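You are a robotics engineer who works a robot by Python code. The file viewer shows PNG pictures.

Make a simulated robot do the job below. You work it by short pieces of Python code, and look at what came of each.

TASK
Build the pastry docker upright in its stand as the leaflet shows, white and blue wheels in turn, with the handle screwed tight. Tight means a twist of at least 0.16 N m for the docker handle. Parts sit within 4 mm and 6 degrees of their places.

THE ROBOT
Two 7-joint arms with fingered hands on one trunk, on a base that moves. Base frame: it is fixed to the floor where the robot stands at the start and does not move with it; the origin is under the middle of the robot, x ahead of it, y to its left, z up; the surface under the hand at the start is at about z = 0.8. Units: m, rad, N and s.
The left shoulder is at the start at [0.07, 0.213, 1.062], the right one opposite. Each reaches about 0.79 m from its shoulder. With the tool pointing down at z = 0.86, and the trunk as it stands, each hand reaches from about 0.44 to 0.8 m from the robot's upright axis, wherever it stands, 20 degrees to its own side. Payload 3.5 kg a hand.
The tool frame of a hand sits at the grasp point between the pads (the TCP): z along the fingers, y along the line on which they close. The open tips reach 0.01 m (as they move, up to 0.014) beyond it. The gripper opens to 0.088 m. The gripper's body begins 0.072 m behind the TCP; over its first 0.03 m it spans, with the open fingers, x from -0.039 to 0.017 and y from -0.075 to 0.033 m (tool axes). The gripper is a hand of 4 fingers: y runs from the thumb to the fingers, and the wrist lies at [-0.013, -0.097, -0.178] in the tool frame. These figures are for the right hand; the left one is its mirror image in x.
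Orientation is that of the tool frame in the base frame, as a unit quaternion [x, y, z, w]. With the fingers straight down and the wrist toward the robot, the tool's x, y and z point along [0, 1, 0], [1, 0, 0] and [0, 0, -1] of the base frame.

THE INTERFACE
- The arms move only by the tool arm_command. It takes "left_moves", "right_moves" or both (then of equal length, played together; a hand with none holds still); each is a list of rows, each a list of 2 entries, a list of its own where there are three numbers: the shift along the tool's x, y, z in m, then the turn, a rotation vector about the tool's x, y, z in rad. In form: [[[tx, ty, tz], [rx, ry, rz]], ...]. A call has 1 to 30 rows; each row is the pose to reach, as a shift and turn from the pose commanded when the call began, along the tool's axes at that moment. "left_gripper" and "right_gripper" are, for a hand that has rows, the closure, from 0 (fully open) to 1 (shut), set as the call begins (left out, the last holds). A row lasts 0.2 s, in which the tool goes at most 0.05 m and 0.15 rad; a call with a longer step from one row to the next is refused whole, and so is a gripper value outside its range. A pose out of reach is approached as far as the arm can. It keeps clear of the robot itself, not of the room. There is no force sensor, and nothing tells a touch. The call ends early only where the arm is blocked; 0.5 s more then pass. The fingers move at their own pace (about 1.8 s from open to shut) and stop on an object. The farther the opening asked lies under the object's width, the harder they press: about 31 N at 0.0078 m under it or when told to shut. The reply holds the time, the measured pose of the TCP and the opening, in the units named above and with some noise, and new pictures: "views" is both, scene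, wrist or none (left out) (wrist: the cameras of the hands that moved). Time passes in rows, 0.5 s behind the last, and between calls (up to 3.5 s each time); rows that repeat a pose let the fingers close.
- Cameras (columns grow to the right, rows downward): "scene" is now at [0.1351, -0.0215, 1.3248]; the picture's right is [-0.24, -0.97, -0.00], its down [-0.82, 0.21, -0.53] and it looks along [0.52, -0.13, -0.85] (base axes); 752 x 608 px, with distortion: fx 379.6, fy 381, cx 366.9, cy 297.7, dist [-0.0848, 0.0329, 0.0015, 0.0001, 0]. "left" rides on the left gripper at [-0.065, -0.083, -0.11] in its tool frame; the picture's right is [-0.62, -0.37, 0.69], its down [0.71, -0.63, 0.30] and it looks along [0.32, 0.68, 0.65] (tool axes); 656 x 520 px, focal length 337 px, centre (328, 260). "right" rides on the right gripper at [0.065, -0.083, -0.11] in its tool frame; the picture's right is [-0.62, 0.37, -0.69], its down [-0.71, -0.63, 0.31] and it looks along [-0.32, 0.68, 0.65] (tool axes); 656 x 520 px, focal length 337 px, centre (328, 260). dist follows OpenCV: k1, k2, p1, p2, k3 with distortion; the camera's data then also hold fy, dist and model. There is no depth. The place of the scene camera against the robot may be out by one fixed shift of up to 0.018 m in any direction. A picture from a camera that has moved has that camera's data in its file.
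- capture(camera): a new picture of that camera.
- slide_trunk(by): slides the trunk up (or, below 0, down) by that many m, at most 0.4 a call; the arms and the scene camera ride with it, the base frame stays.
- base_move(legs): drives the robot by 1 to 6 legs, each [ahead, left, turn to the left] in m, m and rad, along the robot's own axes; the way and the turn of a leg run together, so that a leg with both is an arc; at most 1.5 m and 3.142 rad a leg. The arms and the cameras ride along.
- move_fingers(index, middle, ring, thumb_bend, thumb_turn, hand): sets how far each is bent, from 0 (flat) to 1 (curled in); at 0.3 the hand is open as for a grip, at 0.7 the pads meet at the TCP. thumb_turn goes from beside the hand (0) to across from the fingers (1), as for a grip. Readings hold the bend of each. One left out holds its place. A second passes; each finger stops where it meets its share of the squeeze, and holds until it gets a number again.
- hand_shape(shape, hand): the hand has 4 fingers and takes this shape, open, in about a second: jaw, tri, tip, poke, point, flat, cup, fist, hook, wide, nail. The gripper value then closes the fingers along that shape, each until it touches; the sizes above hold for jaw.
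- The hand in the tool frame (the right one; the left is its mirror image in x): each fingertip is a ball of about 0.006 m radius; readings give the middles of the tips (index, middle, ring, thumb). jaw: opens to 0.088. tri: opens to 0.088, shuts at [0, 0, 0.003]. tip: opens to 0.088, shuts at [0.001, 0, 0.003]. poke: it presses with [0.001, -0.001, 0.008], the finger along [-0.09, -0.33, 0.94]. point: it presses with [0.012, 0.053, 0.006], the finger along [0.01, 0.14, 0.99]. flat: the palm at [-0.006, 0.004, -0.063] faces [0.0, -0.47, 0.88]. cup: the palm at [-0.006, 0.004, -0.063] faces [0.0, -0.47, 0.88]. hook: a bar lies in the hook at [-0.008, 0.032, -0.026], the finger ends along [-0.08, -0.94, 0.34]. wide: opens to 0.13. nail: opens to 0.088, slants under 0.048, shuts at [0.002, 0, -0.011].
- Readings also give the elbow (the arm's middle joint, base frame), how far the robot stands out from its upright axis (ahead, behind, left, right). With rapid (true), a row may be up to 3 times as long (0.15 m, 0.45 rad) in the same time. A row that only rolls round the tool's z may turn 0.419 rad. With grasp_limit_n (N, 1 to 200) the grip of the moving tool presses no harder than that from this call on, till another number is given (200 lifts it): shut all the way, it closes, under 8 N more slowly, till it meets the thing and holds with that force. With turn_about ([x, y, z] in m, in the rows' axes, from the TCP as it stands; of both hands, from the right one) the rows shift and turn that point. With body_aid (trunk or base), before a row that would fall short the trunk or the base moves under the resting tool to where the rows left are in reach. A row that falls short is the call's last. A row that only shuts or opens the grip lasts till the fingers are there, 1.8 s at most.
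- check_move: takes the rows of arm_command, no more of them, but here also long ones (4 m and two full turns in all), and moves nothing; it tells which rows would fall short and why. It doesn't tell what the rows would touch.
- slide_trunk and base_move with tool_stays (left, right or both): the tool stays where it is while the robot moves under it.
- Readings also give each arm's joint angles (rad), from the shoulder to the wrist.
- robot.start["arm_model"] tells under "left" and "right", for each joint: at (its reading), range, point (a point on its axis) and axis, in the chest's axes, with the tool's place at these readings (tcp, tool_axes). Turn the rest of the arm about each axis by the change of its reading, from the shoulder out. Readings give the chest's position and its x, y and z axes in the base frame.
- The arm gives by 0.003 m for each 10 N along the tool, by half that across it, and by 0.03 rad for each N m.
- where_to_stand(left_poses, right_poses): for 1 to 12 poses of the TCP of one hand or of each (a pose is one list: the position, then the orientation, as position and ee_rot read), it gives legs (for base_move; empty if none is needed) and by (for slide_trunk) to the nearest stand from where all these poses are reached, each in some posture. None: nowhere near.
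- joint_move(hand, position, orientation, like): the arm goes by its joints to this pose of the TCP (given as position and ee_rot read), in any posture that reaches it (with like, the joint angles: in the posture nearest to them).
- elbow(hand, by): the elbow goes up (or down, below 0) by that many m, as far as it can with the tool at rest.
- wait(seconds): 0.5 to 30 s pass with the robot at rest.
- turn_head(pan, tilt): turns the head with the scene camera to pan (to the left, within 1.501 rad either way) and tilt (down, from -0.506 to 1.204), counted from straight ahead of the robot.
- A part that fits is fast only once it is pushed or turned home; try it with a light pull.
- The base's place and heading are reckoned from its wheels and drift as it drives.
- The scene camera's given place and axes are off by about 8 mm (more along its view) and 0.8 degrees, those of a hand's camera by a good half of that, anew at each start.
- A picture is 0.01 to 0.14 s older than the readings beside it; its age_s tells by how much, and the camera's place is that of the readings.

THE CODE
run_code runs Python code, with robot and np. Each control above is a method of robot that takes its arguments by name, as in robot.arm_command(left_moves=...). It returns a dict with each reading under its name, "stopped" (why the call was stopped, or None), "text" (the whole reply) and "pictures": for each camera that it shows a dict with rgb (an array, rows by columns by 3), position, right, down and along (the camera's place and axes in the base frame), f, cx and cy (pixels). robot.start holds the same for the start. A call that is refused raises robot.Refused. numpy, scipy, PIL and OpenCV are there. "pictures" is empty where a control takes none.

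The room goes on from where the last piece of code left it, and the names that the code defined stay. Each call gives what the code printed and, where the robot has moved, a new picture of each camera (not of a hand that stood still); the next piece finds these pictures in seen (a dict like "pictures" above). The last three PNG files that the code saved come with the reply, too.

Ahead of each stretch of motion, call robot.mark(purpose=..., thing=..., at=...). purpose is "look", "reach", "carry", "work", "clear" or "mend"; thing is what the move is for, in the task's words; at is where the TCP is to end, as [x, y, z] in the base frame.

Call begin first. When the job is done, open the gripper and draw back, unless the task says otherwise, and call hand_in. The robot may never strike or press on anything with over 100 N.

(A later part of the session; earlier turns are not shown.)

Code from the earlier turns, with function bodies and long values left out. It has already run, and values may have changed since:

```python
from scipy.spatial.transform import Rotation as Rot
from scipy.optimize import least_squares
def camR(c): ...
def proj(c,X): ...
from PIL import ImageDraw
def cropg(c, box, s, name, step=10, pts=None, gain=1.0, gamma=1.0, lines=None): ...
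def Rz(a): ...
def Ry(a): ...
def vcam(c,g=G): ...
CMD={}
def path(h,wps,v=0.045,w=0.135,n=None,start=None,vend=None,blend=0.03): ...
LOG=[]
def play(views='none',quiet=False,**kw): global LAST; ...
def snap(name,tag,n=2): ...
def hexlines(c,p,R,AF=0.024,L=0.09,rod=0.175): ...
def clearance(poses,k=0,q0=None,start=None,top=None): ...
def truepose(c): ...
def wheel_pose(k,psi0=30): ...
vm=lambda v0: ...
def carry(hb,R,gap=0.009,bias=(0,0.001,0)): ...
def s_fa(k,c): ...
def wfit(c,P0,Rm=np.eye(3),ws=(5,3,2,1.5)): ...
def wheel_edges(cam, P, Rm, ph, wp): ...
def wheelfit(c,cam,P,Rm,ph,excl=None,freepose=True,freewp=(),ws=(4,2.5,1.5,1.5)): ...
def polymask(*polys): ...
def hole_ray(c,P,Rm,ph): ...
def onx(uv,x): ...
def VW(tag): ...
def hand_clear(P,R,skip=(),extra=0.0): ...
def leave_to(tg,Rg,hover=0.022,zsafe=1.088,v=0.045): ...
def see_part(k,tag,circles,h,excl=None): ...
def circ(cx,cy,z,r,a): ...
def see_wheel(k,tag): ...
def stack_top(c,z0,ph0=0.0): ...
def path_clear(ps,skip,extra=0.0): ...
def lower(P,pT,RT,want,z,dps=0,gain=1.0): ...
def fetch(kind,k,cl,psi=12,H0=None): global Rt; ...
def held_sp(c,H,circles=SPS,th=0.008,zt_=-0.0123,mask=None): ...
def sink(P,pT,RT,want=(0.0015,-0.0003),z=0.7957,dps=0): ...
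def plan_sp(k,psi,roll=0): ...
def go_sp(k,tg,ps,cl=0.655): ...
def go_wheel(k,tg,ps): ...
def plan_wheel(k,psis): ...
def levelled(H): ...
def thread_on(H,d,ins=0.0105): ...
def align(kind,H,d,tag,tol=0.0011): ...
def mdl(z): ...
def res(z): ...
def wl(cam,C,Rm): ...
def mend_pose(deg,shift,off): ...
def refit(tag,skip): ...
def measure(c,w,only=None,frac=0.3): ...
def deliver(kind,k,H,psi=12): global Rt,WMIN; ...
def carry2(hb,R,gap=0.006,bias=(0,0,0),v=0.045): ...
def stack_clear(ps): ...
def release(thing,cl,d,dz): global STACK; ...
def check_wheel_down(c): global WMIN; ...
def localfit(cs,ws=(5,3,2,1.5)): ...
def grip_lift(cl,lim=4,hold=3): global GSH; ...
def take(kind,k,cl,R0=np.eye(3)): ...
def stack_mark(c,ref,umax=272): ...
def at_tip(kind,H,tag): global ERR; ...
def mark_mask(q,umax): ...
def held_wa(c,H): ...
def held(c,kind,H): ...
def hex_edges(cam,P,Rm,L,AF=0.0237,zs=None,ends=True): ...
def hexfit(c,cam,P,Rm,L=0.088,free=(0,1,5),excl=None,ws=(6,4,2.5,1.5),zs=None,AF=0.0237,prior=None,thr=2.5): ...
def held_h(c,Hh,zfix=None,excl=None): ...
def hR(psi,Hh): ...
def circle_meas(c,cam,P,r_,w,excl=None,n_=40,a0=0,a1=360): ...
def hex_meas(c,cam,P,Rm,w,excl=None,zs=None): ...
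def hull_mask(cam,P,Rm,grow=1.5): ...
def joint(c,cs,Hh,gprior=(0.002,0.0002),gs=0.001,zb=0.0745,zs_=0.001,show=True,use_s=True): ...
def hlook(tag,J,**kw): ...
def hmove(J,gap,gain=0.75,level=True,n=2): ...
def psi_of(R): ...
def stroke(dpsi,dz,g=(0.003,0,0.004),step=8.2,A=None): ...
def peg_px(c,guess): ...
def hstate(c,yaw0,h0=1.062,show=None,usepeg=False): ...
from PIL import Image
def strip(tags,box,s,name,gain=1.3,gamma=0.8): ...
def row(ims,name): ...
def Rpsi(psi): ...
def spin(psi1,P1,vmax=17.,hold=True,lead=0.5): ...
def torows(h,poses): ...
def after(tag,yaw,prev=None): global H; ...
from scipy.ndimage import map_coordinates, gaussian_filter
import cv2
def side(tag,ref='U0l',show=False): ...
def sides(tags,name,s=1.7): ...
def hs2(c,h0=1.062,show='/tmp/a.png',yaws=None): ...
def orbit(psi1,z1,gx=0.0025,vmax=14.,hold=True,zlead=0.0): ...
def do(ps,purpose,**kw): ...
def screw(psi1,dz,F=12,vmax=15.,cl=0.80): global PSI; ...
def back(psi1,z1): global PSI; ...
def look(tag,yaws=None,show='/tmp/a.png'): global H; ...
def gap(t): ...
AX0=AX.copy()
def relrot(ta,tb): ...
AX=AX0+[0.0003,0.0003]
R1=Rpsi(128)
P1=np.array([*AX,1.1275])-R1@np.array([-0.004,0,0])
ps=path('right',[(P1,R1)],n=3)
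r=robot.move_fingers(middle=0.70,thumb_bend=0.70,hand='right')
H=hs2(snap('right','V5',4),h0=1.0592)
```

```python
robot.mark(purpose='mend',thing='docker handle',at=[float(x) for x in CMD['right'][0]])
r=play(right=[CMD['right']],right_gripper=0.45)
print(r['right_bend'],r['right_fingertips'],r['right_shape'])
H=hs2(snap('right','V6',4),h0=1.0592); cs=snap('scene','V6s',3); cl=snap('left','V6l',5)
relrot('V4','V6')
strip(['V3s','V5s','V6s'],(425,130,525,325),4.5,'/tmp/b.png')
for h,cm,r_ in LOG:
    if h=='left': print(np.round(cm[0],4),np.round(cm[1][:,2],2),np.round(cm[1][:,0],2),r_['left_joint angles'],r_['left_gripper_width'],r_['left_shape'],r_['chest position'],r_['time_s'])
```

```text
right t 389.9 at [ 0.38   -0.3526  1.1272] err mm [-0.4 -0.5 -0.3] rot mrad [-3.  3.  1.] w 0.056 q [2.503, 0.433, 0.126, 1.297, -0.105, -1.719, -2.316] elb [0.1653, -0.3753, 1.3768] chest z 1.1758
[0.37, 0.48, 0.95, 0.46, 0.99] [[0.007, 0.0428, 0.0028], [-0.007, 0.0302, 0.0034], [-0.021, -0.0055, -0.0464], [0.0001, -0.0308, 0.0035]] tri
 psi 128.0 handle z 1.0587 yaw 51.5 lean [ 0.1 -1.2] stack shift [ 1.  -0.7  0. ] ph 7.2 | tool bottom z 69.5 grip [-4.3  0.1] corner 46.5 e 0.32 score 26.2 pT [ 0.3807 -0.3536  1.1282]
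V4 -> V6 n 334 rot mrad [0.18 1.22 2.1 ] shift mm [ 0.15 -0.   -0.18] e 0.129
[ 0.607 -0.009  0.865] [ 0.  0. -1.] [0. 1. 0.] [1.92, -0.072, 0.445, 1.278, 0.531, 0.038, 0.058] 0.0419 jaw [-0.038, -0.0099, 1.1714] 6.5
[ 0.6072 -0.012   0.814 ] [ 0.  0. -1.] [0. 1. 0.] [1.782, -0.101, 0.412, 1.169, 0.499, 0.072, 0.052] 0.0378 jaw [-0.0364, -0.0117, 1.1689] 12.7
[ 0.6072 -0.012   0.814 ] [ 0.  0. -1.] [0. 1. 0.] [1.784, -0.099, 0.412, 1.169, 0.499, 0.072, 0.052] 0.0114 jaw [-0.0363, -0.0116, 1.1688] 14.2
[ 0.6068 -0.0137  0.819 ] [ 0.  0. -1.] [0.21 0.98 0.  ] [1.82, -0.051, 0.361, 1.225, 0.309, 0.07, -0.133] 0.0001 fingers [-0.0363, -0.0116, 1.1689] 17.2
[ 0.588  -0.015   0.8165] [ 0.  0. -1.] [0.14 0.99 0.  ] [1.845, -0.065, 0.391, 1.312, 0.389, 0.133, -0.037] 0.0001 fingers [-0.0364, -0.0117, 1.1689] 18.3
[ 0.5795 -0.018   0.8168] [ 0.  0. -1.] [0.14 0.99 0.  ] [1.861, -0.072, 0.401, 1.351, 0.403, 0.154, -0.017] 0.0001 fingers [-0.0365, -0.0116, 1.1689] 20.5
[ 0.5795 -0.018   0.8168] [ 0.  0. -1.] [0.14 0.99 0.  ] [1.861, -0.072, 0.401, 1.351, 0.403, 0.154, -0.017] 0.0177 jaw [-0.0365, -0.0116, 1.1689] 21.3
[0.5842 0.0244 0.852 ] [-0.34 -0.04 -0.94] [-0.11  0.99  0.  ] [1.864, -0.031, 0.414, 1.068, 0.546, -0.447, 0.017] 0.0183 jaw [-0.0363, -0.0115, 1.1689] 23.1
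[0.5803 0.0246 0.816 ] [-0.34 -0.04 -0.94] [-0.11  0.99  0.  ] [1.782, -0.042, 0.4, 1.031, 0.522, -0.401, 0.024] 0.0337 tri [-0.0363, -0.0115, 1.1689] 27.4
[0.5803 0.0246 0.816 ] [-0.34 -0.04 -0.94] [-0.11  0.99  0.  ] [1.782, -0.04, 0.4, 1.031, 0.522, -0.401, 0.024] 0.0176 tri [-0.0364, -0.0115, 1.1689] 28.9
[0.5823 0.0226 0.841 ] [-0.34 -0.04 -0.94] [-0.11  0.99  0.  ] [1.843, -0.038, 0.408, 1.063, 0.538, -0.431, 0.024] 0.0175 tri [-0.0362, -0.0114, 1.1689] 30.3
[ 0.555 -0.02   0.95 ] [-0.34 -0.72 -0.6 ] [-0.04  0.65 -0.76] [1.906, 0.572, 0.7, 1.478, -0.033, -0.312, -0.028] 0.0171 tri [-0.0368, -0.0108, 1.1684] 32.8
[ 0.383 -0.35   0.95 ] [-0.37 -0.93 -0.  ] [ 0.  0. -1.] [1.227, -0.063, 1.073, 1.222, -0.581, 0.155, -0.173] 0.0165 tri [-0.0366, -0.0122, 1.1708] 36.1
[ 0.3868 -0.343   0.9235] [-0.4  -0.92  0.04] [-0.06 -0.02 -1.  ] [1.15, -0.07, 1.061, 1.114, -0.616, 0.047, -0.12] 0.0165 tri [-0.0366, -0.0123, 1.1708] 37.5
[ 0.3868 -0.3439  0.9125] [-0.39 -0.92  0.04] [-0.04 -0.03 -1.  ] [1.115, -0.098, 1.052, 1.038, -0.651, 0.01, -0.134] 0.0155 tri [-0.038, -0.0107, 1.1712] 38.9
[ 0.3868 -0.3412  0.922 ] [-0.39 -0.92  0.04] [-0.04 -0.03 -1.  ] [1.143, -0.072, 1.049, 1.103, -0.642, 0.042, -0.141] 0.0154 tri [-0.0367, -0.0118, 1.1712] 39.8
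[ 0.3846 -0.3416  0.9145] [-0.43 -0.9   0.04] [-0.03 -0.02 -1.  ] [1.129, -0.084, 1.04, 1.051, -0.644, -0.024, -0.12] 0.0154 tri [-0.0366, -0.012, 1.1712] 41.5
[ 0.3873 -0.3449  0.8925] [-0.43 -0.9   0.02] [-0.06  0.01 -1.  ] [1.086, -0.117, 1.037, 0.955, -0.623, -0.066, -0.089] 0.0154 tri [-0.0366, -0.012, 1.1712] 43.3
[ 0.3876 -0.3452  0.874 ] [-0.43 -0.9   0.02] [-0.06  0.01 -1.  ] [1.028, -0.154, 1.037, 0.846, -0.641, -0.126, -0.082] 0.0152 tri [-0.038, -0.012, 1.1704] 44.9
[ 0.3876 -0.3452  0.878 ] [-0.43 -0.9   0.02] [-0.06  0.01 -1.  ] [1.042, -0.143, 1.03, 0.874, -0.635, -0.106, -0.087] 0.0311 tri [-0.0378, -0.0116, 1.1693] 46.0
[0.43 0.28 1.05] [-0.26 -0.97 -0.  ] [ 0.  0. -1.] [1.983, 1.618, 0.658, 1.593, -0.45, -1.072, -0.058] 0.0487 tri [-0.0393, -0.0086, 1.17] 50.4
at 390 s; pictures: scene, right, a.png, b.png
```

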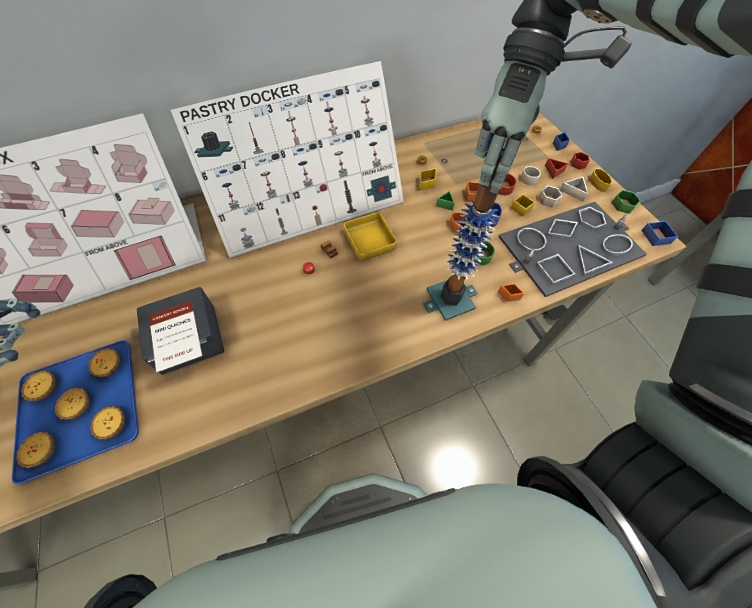

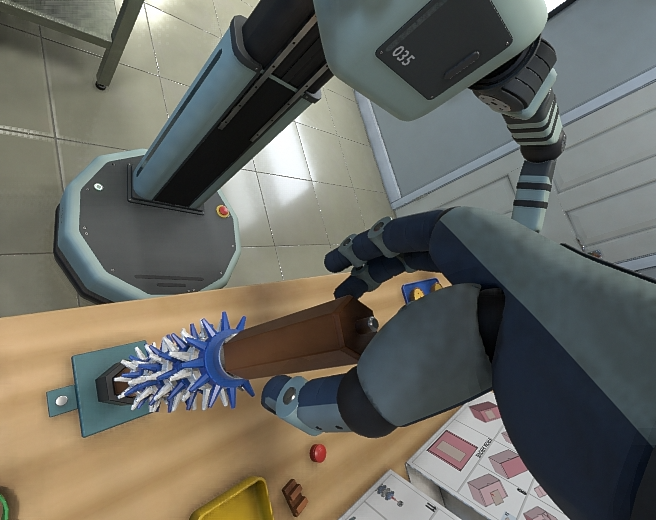

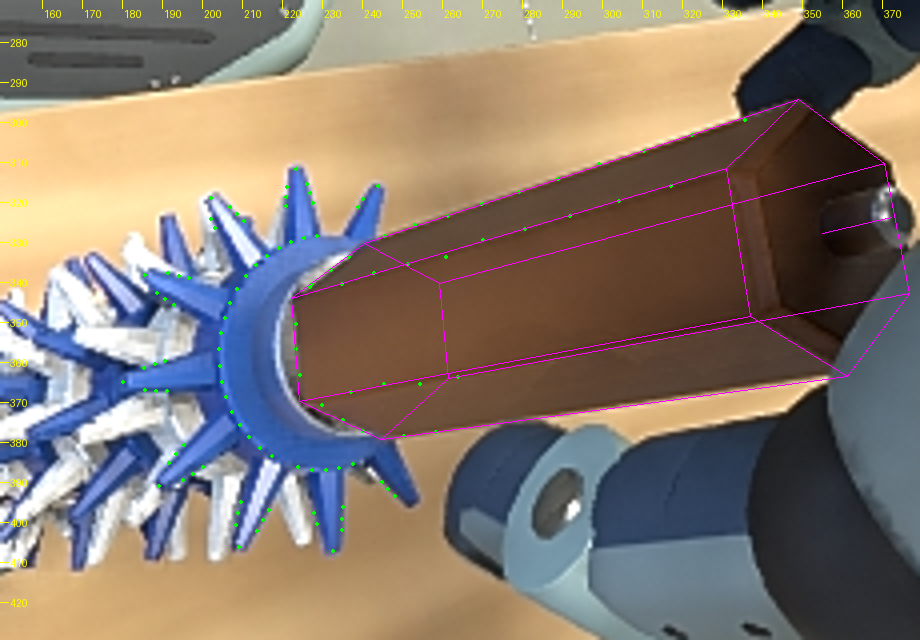

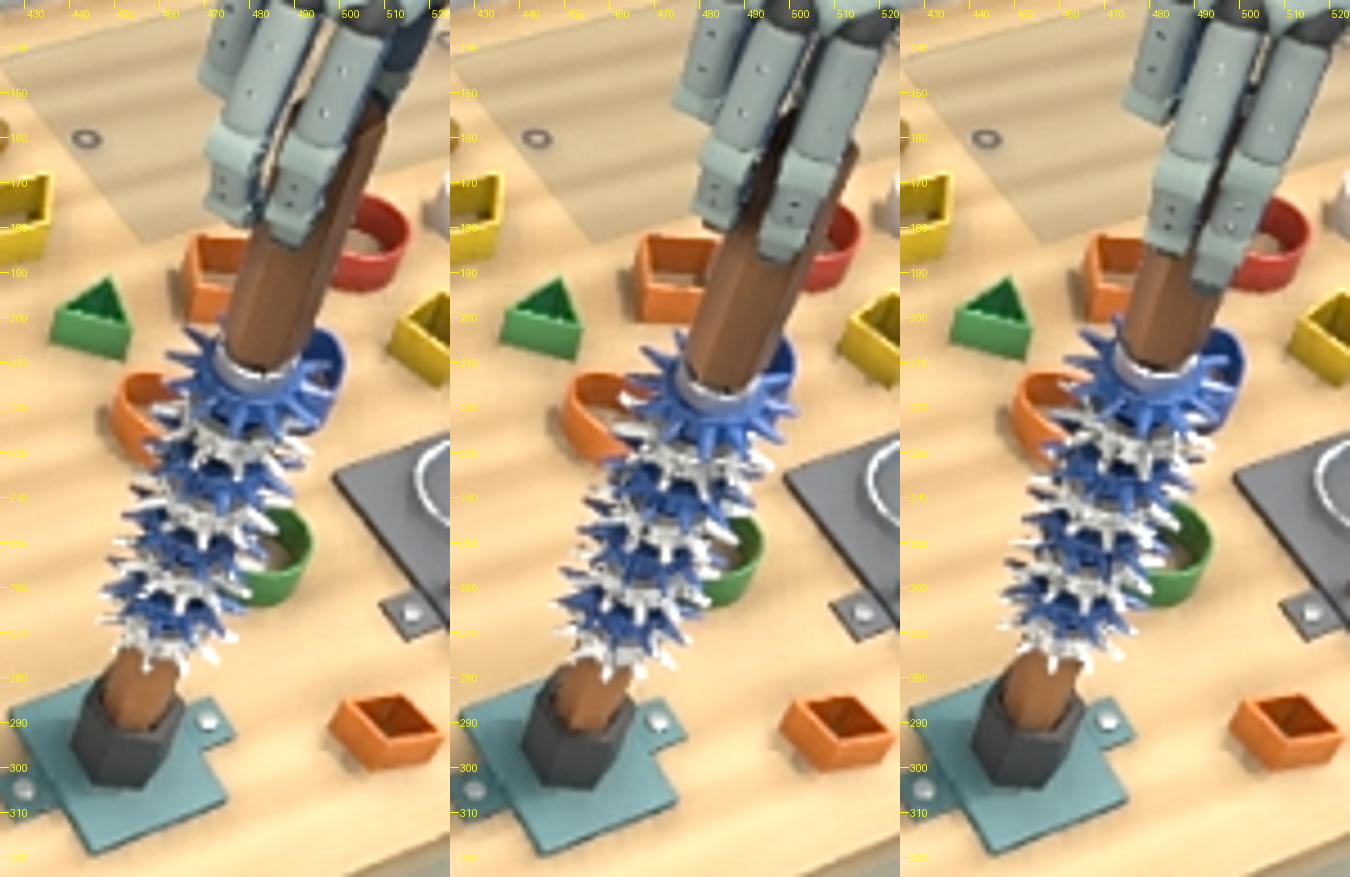

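```python
def Rside(psi,pitch):
    """tool y at azimuth psi, pitched about it; pitch>0 brings the tool's x up"""
    return Rpsi(psi)@Ry(pitch)
print(np.round(Rside(25,90),2))
def swing(psi0,pi0,psi1,pi1,P0,P1,f=lambda s:s,g=lambda s:s,w=0.135):
    S=np.linspace(0,1,200); Rs=[Rside(psi0+(psi1-psi0)*g(s),pi0+(pi1-pi0)*f(s)) for s in S]
    rr=Rot.from_matrix(np.array(Rs)); L=np.r_[0,np.cumsum((rr[:-1].inv()*rr[1:]).magnitude())]
    n=int(np.ceil(L[-1]/w+1.6)); w_=np.ones(n); w_[0]=0.6; w_[-1]=0.3; w_[-2]=0.7; t=np.interp(np.cumsum(w_)/w_.sum()*L[-1],L,S)
    return [(np.array(P0)+(np.array(P1)-P0)*min(1,2*s),Rside(psi0+(psi1-psi0)*g(s),pi0+(pi1-pi0)*f(s))) for s in t]
P0=CMD['right'][0]; P1=np.array([*AX,1.120])
for psi1,pi1 in ((25,90),(25,70),(-35,90),(-35,70),(85,90),(85,70),(145,-90),(145,-65),(85,-90),(85,-65)):
    ps=swing(128,0,psi1,pi1,P0,P1); tw=[(P1,Rside(psi1-d,pi1)) for d in (7,14,21,28)]
    r=robot.check_move(right_moves=torows('right',(ps+tw)[-30:] if len(ps+tw)<=30 else (ps[::2]+tw)))
    print(psi1,pi1,len(ps),r['text'].split('\n')[0][:150]); print('    ',clearance(ps+tw,0.3,top=np.array([*AX,1.15]))[0])
```

```text
[[-0.    0.91 -0.42]
 [ 0.    0.42  0.91]
 [ 1.    0.   -0.  ]]
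25 90 20 right hand would fall short: row 9, 10, 11, 12, 13, 14, 15, 16, 17, 18, 19, 20, 21, 22, 23, 24 (row 9: the arm would meet the robot's body; short by 0
     min arm-axle 0.144, end q [ 0.5   1.55  2.4   1.81 -0.15 -0.77 -0.1 ] elbow [-0.01 -0.53  1.16] margin 0.03 err 0.0002
25 70 18 right hand would fall short: row 10, 11, 12, 13, 14, 15, 16, 17, 18, 19, 20, 21, 22 (row 10: the arm would meet the robot's body; short by 0.0 m and 0
     min arm-axle 0.161, end q [ 1.23  1.56  1.98  1.84  0.41 -0.68 -0.42] elbow [-0.01 -0.53  1.18] margin 0.19 err 0.0002
-35 90 26 right hand would fall short: row 11, 12, 13, 14, 15, 16, 17, 18, 19, 20, 21, 22, 23, 24, 25, 26, 27, 28, 29, 30 (row 11: the arm would meet the robot'
     min arm-axle 0.172, end q [ 1.63  1.54  0.89  2.48 -0.91  0.72 -0.67] elbow [-0.01 -0.53  1.16] margin 0.03 err 0.0165
-35 70 25 right hand would fall short: row 29 (row 29: joint 4 at its end (1 is at the shoulder); short by 0.001 m and 0.157 rad; the last pose is in reach with
     min arm-axle 0.177, end q [2.9  1.63 0.46 2.48 0.77 0.78 0.33] elbow [-0.02 -0.53  1.17] margin 0.03 err 0.0237
85 90 15 right hand would fall short: row 6, 7, 8, 9, 10, 11, 12, 13, 14, 15, 16, 17, 18, 19 (row 6: joint 6 at its end (1 is at the shoulder); short by 0.003 
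     min arm-axle 0.102, end q [ 1.45  0.87  1.52  0.89 -0.12 -1.98 -0.05] elbow [ 0.18 -0.47  1.15] margin 0.03 err 0.1272
85 70 13 right hand would fall short: row 6, 7, 8, 9, 10, 11, 12, 13, 14, 15, 16, 17 (row 6: joint 6 at its end (1 is at the shoulder); short by 0.001 m and 0.
     min arm-axle 0.120, end q [ 1.8   0.79  1.    0.86  0.01 -1.96 -0.56] elbow [ 0.19 -0.45  1.21] margin 0.03 err 0.0768
145 -90 14 every row is in reach
     min arm-axle 0.180, end q [ 2.83  1.32 -0.19  1.84 -0.69 -0.94 -2.96] elbow [ 0.01 -0.52  1.23] margin 0.04 err 0.0001
145 -65 11 every row is in reach
     min arm-axle 0.180, end q [ 2.9   1.02 -0.23  1.82 -0.57 -0.97 -2.66] elbow [ 0.02 -0.49  1.31] margin 0.06 err 0.0001
85 -90 15 right hand would fall short: row 15, 16, 17, 18, 19 (row 15: joint 5, 7 at its end (1 is at the shoulder); short by 0.002 m and 0.07 rad; the last pos
     min arm-axle 0.175, end q [ 2.64  0.38 -0.58  2.48 -1.41  0.64 -2.97] elbow [ 0.13 -0.37  1.4 ] margin 0.03 err 0.0424
85 -65 12 every row is in reach
     min arm-axle 0.181, end q [ 2.64 -0.09 -0.87  2.48 -1.41  0.45 -2.24] elbow [ 0.16 -0.25  1.43] margin 0.03 err 0.0079
at 390 s; pictures: scene
```

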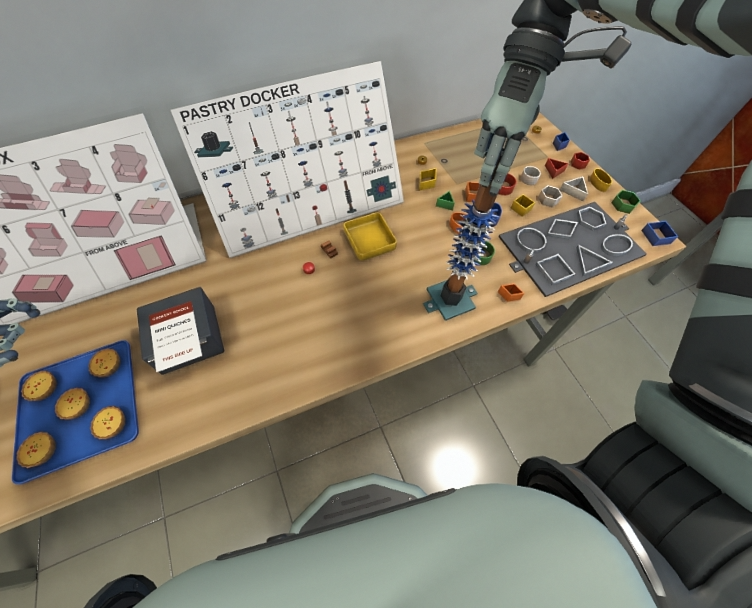

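```python
PIT=-84.
A3=np.array([*(AX0+[0.0005,-0.0003]),1.126])
def sidepose(psi,A=None,gz=0.0015):
    R=Rside(psi,PIT); A=A3 if A is None else A; return (A-R@np.array([0,0,gz]),R)
ps=swing(128,0,148,PIT,CMD['right'][0],sidepose(148)[0]); tw=[sidepose(148-d) for d in (7,14,21,28,35)]
r=robot.check_move(right_moves=torows('right',ps+tw)); print(len(ps),r['text'].split('\n')[0]); print(clearance(ps+tw,0.3,top=np.array([*AX,1.15]))[0])
if 'every row' in r['text']:
    r=do(ps,'reach',right_gripper=0.5,grasp_limit_n=24); print(r['right_bend'],r['right_fingertips'])
    c=snap('right','W0',4); cs=snap('scene','W0s',3); cl=snap('left','W0l',5)
    q=vcam(c); cropg(c,(170,200,470,420),4,'/tmp/a.png',gain=1.2,lines=hexlines(q,np.array([0.384,-0.351,1.0585+0.088]),Rz(51.5),0.0238,0.088,0.009))
```

```text
13 every row is in reach
min arm-axle 0.181, end q [ 2.92  1.14 -0.37  1.9  -0.81 -0.82 -2.84] elbow [ 0.01 -0.51  1.28] margin 0.05 err 0.0002
right t 393.2 at [ 0.3818 -0.3533  1.1259] err mm [-1.2 -1.8 -0.3] rot mrad [-4.  6. -2.] w 0.0442 q [1.649, 1.244, 1.325, 1.354, -0.384, -1.691, -2.866] elb [0.0804, -0.5127, 1.1784] chest z 1.1758
[0.5, 0.5, 0.95, 0.5, 1.0] [[0.0076, 0.0279, 0.0027], [-0.0064, 0.0278, 0.0026], [-0.0208, -0.0054, -0.0456], [-0.0005, -0.0289, 0.0017]]
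at 393 s; pictures: scene, right, a.png
```

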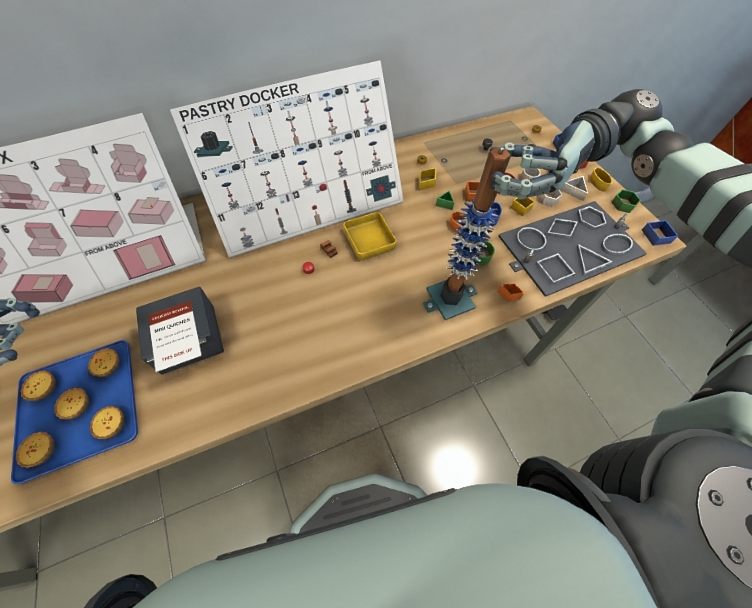

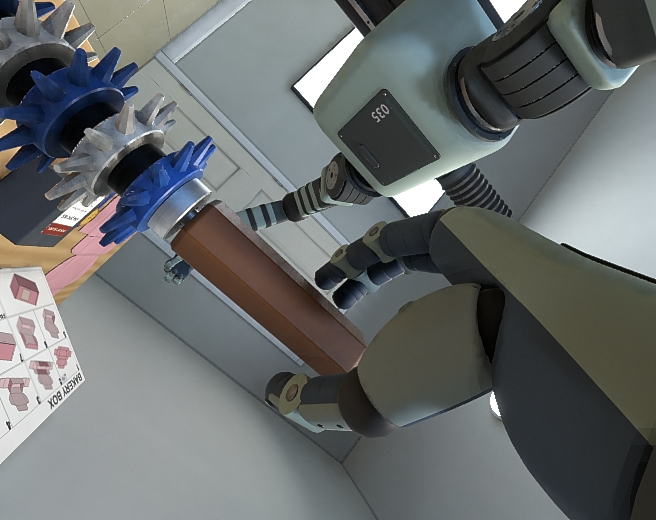

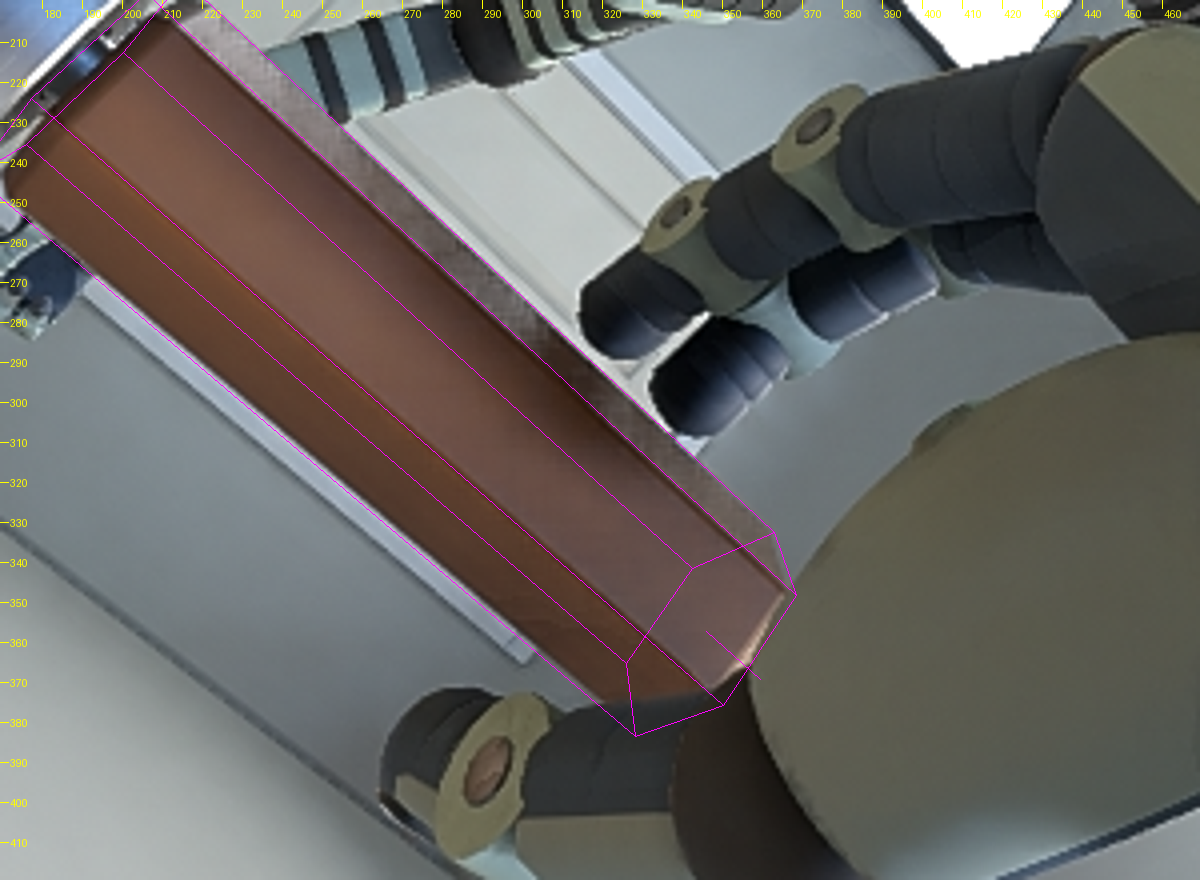

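```python
def sfit(c,yaw0,show='/tmp/a.png',P0=(0.384,-0.351,1.0595)):
    q=vcam(c); pT,RT=truepose(c); g=gaussian_filter(np.asarray(c['rgb'],float),(0.6,0.6,0))
    z=np.zeros(6); P0=np.array(P0); un=lambda z:(P0+z[:3],Rz(yaw0)@Rot.from_rotvec(z[3:6]*[10,10,70]).as_matrix())
    rad=0.0238/np.sqrt(3); C=np.array([[rad*np.cos(k*np.pi/3),rad*np.sin(k*np.pi/3),0] for k in range(6)])
    for w in (4,3,2,1.5):
        P1,R1=un(z); vis=[(R1@(C[k]+C[(k+1)%6]))@(q['position']-P1-R1@(C[k]+C[(k+1)%6])/2)>0 for k in range(6)]; X=[];U=[];N=[]
        segs=[(C[k]+[0,0,0.004],C[k]+[0,0,0.052]) for k in range(6) if vis[k] or vis[k-1]]+[(0.85*C[k]+0.15*C[(k+1)%6],0.15*C[k]+0.85*C[(k+1)%6]) for k in range(6) if vis[k]]
        for a,b in segs:
            m=14 if a[2]!=b[2] else 4
            for t in np.linspace(0,1,m):
                x=a+t*(b-a); u=proj(q,P1+R1@x); d=proj(q,P1+R1@(x+0.01*(b-a)))-u; d/=np.linalg.norm(d); n=np.array([-d[1],d[0]]); s=np.arange(-w-1,w+1.01,0.25)
                pr=np.mean([np.stack([map_coordinates(g[...,k],[u[1]+s*n[1]+o*d[1],u[0]+s*n[0]+o*d[0]],order=1) for k in range(3)],1) for o in (-2,-1,0,1,2)],0)
                e=np.linalg.norm(pr[4:]-pr[:-4],axis=1); ss=s[2:-2]; i=np.argmax(e)
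                if 0<i<len(e)-1 and e[i]>2.5:
                    k_=e>0.75*e[i]; k_&=np.abs(ss-ss[i])<1; X.append(x);U.append(u+n*np.average(ss[k_],weights=e[k_]));N.append(n)
        X,U,N=map(np.array,(X,U,N))
        def res(z):
            P1,R1=un(z); return np.r_[((proj(q,X@R1.T+P1)-U)*N).sum(1),0.5*z[:3]/0.003,0.5*R1[:2,2]/0.02]
        o=least_squares(res,z,loss='cauchy',f_scale=0.4,x_scale=0.001); z=o.x
    P1,R1=un(z); yaw=np.degrees(np.arctan2(R1[1,0],R1[0,0])); Pt=RT.T@(P1-pT); at=RT.T@R1[:,2]; gg=Pt-at*Pt[0]/at[0]
    print(' psi',round(psi_of(RT),2),'bottom',np.round(P1,4),'yaw',round(yaw,1),'lean',np.round(np.degrees(R1[:2,2]),1),'| axis in tool (y,z)',np.round(1000*gg[1:],1),'ahead of flat',round(psi_of(RT)-yaw-90,1),'e',round(np.median(np.abs(o.fun)),2),len(X))
    if show: cropg(c,(130,160,400,420),4,show,gain=1.2,pts=U,lines=hexlines(q,P1+R1[:,2]*0.088,R1,0.0238,0.088,0.009))
    return dict(P=P1,R=R1,yaw=yaw,g=gg,pT=pT,RT=RT)
S0=sfit(VW('W0'),51.5)
cropg(VW('W0'),(130,160,250,270),9,'/tmp/b.png',gain=1.3)
```

```text
psi 147.82 bottom [ 0.3836 -0.346   1.06  ] yaw 51.5 lean [ 0.  -1.9] | axis in tool (y,z) [1.3 3.2] ahead of flat 6.3 e 0.23 66
at 393 s; pictures: a.png, b.png
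```

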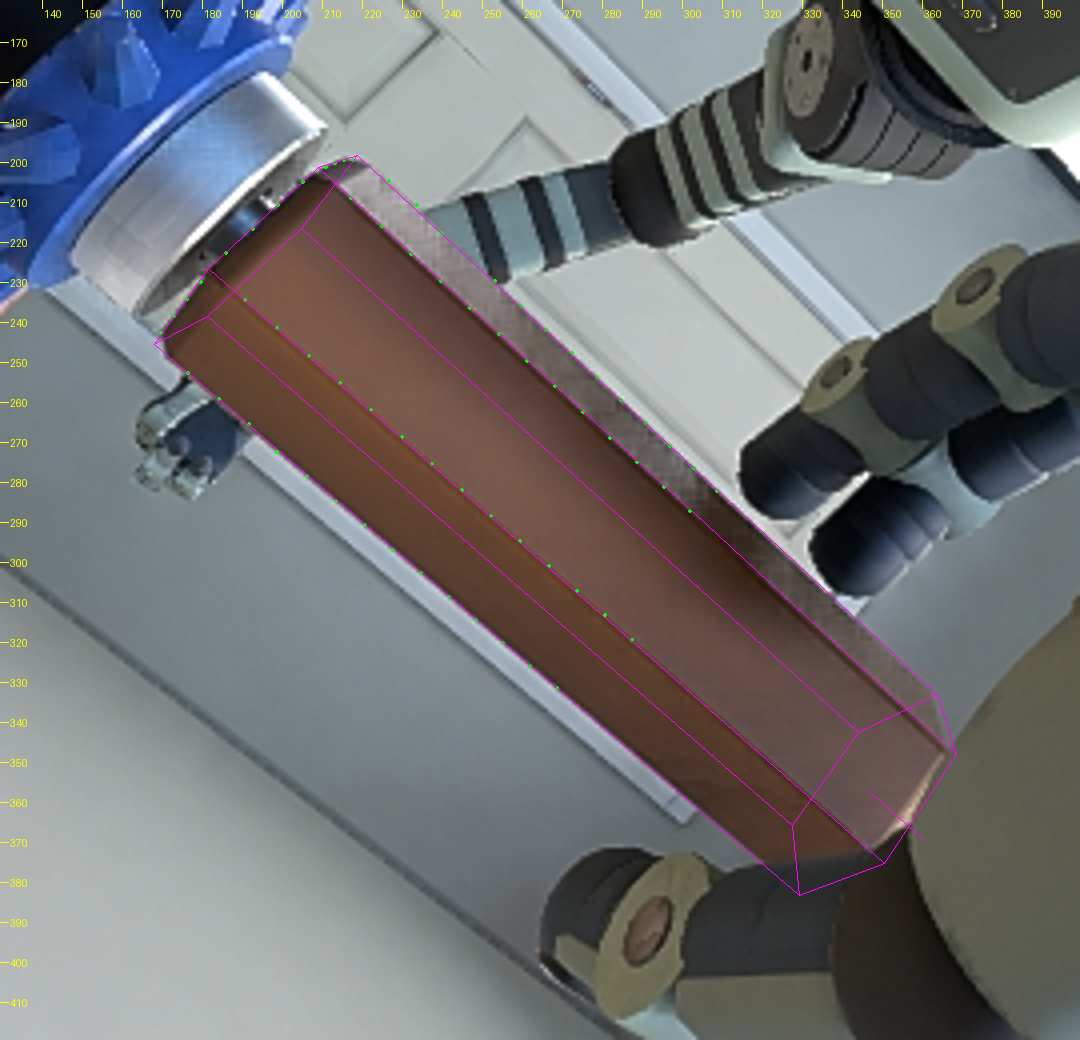

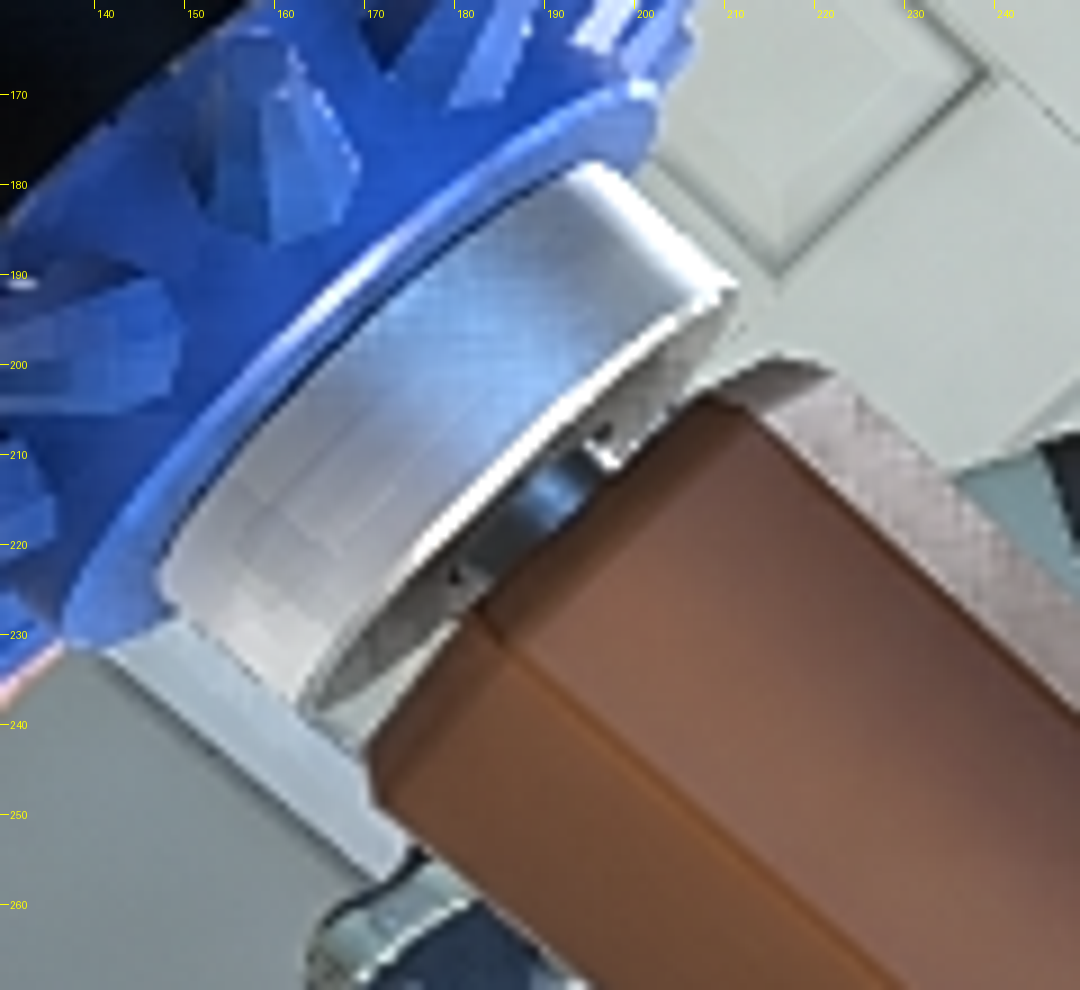

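```python
A3=A3+Rside(148,PIT)[:,2]*[1,1,0]*0.0008
ps=[sidepose(a) for a in (145,142.5,141,140,137.5,135,132.5,130,128.5,128)]
r=do(ps,'work',right_gripper=0.82,grasp_limit_n=24); print(r['right_bend'],r['right_fingertips'])
c=snap('right','W1',4); cs=snap('scene','W1s',3)
S1=sfit(c,46)
strip(['W0s','W1s'],(425,130,545,325),4.5,'/tmp/b.png')
```

```text
right t 396.3 at [ 0.3824 -0.35    1.1255] err mm [-0.6  0.4 -0.7] rot mrad [-3.  2.  6.] w 0.0199 q [2.527, 1.274, 0.168, 1.649, -0.778, -1.196, -2.731] elb [0.0338, -0.5161, 1.2344] chest z 1.1757
[0.62, 0.62, 1.0, 0.61, 1.0] [[0.0068, 0.015, 0.0034], [-0.0067, 0.016, 0.0016], [-0.021, -0.0029, -0.0555], [-0.0001, -0.0166, 0.0017]]
 psi 128.28 bottom [ 0.3846 -0.3486  1.0589] yaw 49.7 lean [ 0.2 -0.2] | axis in tool (y,z) [-0.3  2.6] ahead of flat -11.4 e 0.11 67
at 396 s; pictures: scene, right, a.png, b.png
```

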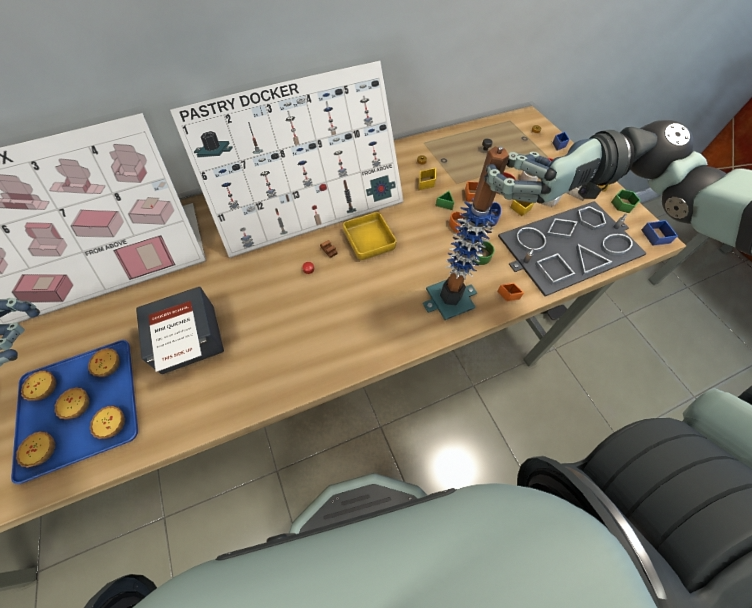

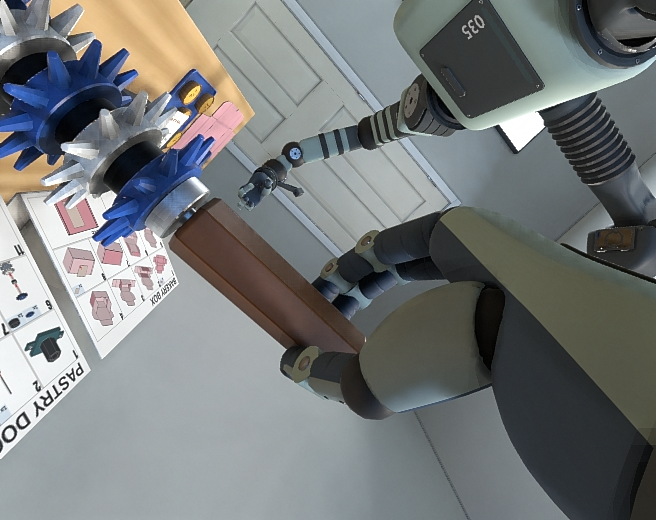

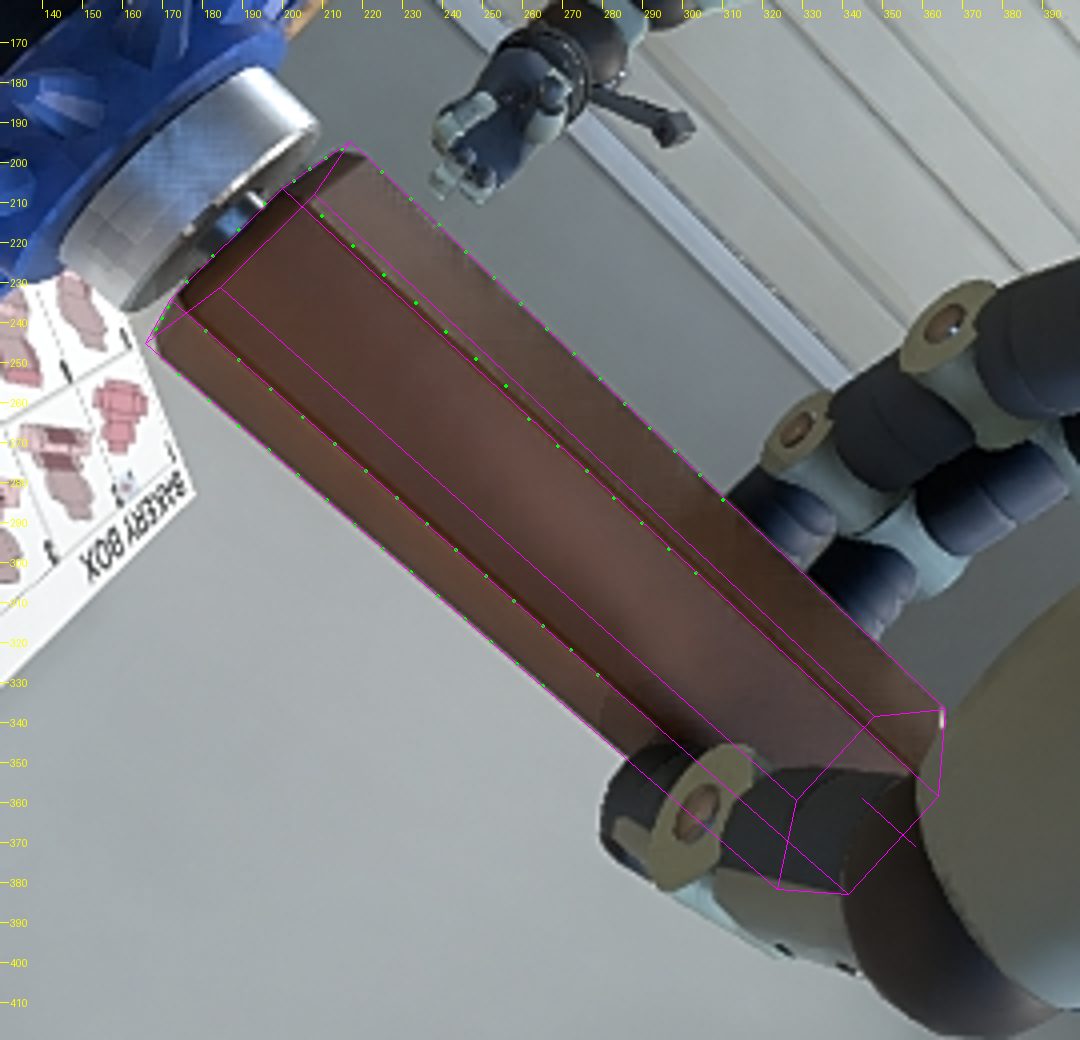

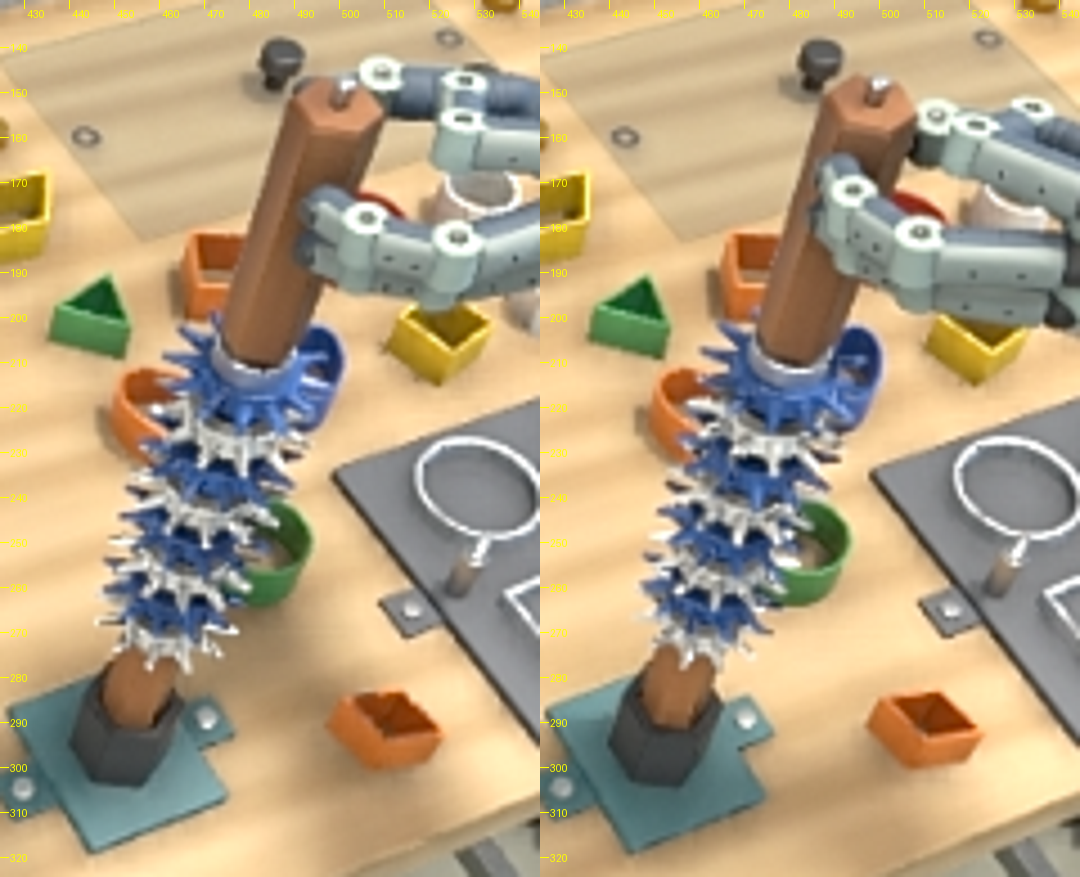

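```python
def topview(tag,z,cen=None,half=0.03,s=0.00015):
    c=VW(tag); q=vcam(c); g=np.asarray(c['rgb'],float); a=np.arange(-half,half,s); X,Y=np.meshgrid(a,a,indexing='ij'); cen=(0.384,-0.3505) if cen is None else cen
    P=np.stack([cen[0]-X,cen[1]-Y,0*X+z],-1); uv=proj(q,P.reshape(-1,3)).reshape(*X.shape,2)
    im=np.stack([map_coordinates(g[...,k],[uv[...,1],uv[...,0]],order=3) for k in range(3)],-1)
    I=Image.fromarray(np.clip(im*1.2,0,255).astype(np.uint8)); ImageDraw.Draw(I).text((3,3),tag,fill=(0,255,0)); return I
row([topview(t,1.1465,half=0.03,s=0.0001) for t in ('W0s','W1s')],'/tmp/a.png')
row([topview(t,1.040,half=0.035,s=0.0002) for t in ('V3s','V6s','W0s','W1s')],'/tmp/b.png')
def unroll(tag,S,z0=0.004,z1=0.05):
    c=VW(tag); q=vcam(c); g=np.asarray(c['rgb'],float); v=S['P']-q['position']; v[2]=0; v/=np.linalg.norm(v); u=np.cross(v,[0,0,1.])
    us=np.arange(-0.018,0.018,0.00005); zs=np.linspace(z0,z1,60); P=S['P']+us[None,:,None]*u+zs[:,None,None]*S['R'][:,2]
    uv=proj(q,P.reshape(-1,3)).reshape(60,len(us),2); im=np.stack([map_coordinates(g[...,k],[uv[...,1],uv[...,0]],order=3) for k in range(3)],-1)
    return us,im.mean(0),np.degrees(np.arctan2(v[1],v[0])),np.linalg.norm((S['P']-q['position'])[:2])
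ims=[]
for t,S in (('W0',S0),('W1',S1)):
    us,pr,az,D=unroll(t,S); print(t,round(az,2),round(D,4)); I=Image.fromarray(np.clip(np.repeat(pr[None],160,0)*1.6,0,255).astype(np.uint8)).resize((1440,160)); d=ImageDraw.Draw(I)
    for x in range(-17,18): d.line([((x+18)*40,0),((x+18)*40,10)],fill=(255,255,0)); d.text(((x+18)*40+2,10),str(x),fill=(255,255,0))
    L=pr.mean(1); d.line([(2*i,160-1.2*(L[i]-30)) for i in range(len(L))],fill=(0,255,0)); ims.append(I)
W_=Image.new('RGB',(1440,320)); W_.paste(ims[0],(0,0)); W_.paste(ims[1],(0,160)); W_.save('/tmp/c.png')
```

```text
W0 92.67 0.1441
W1 72.96 0.1406
at 396 s; pictures: a.png, b.png, c.png
```

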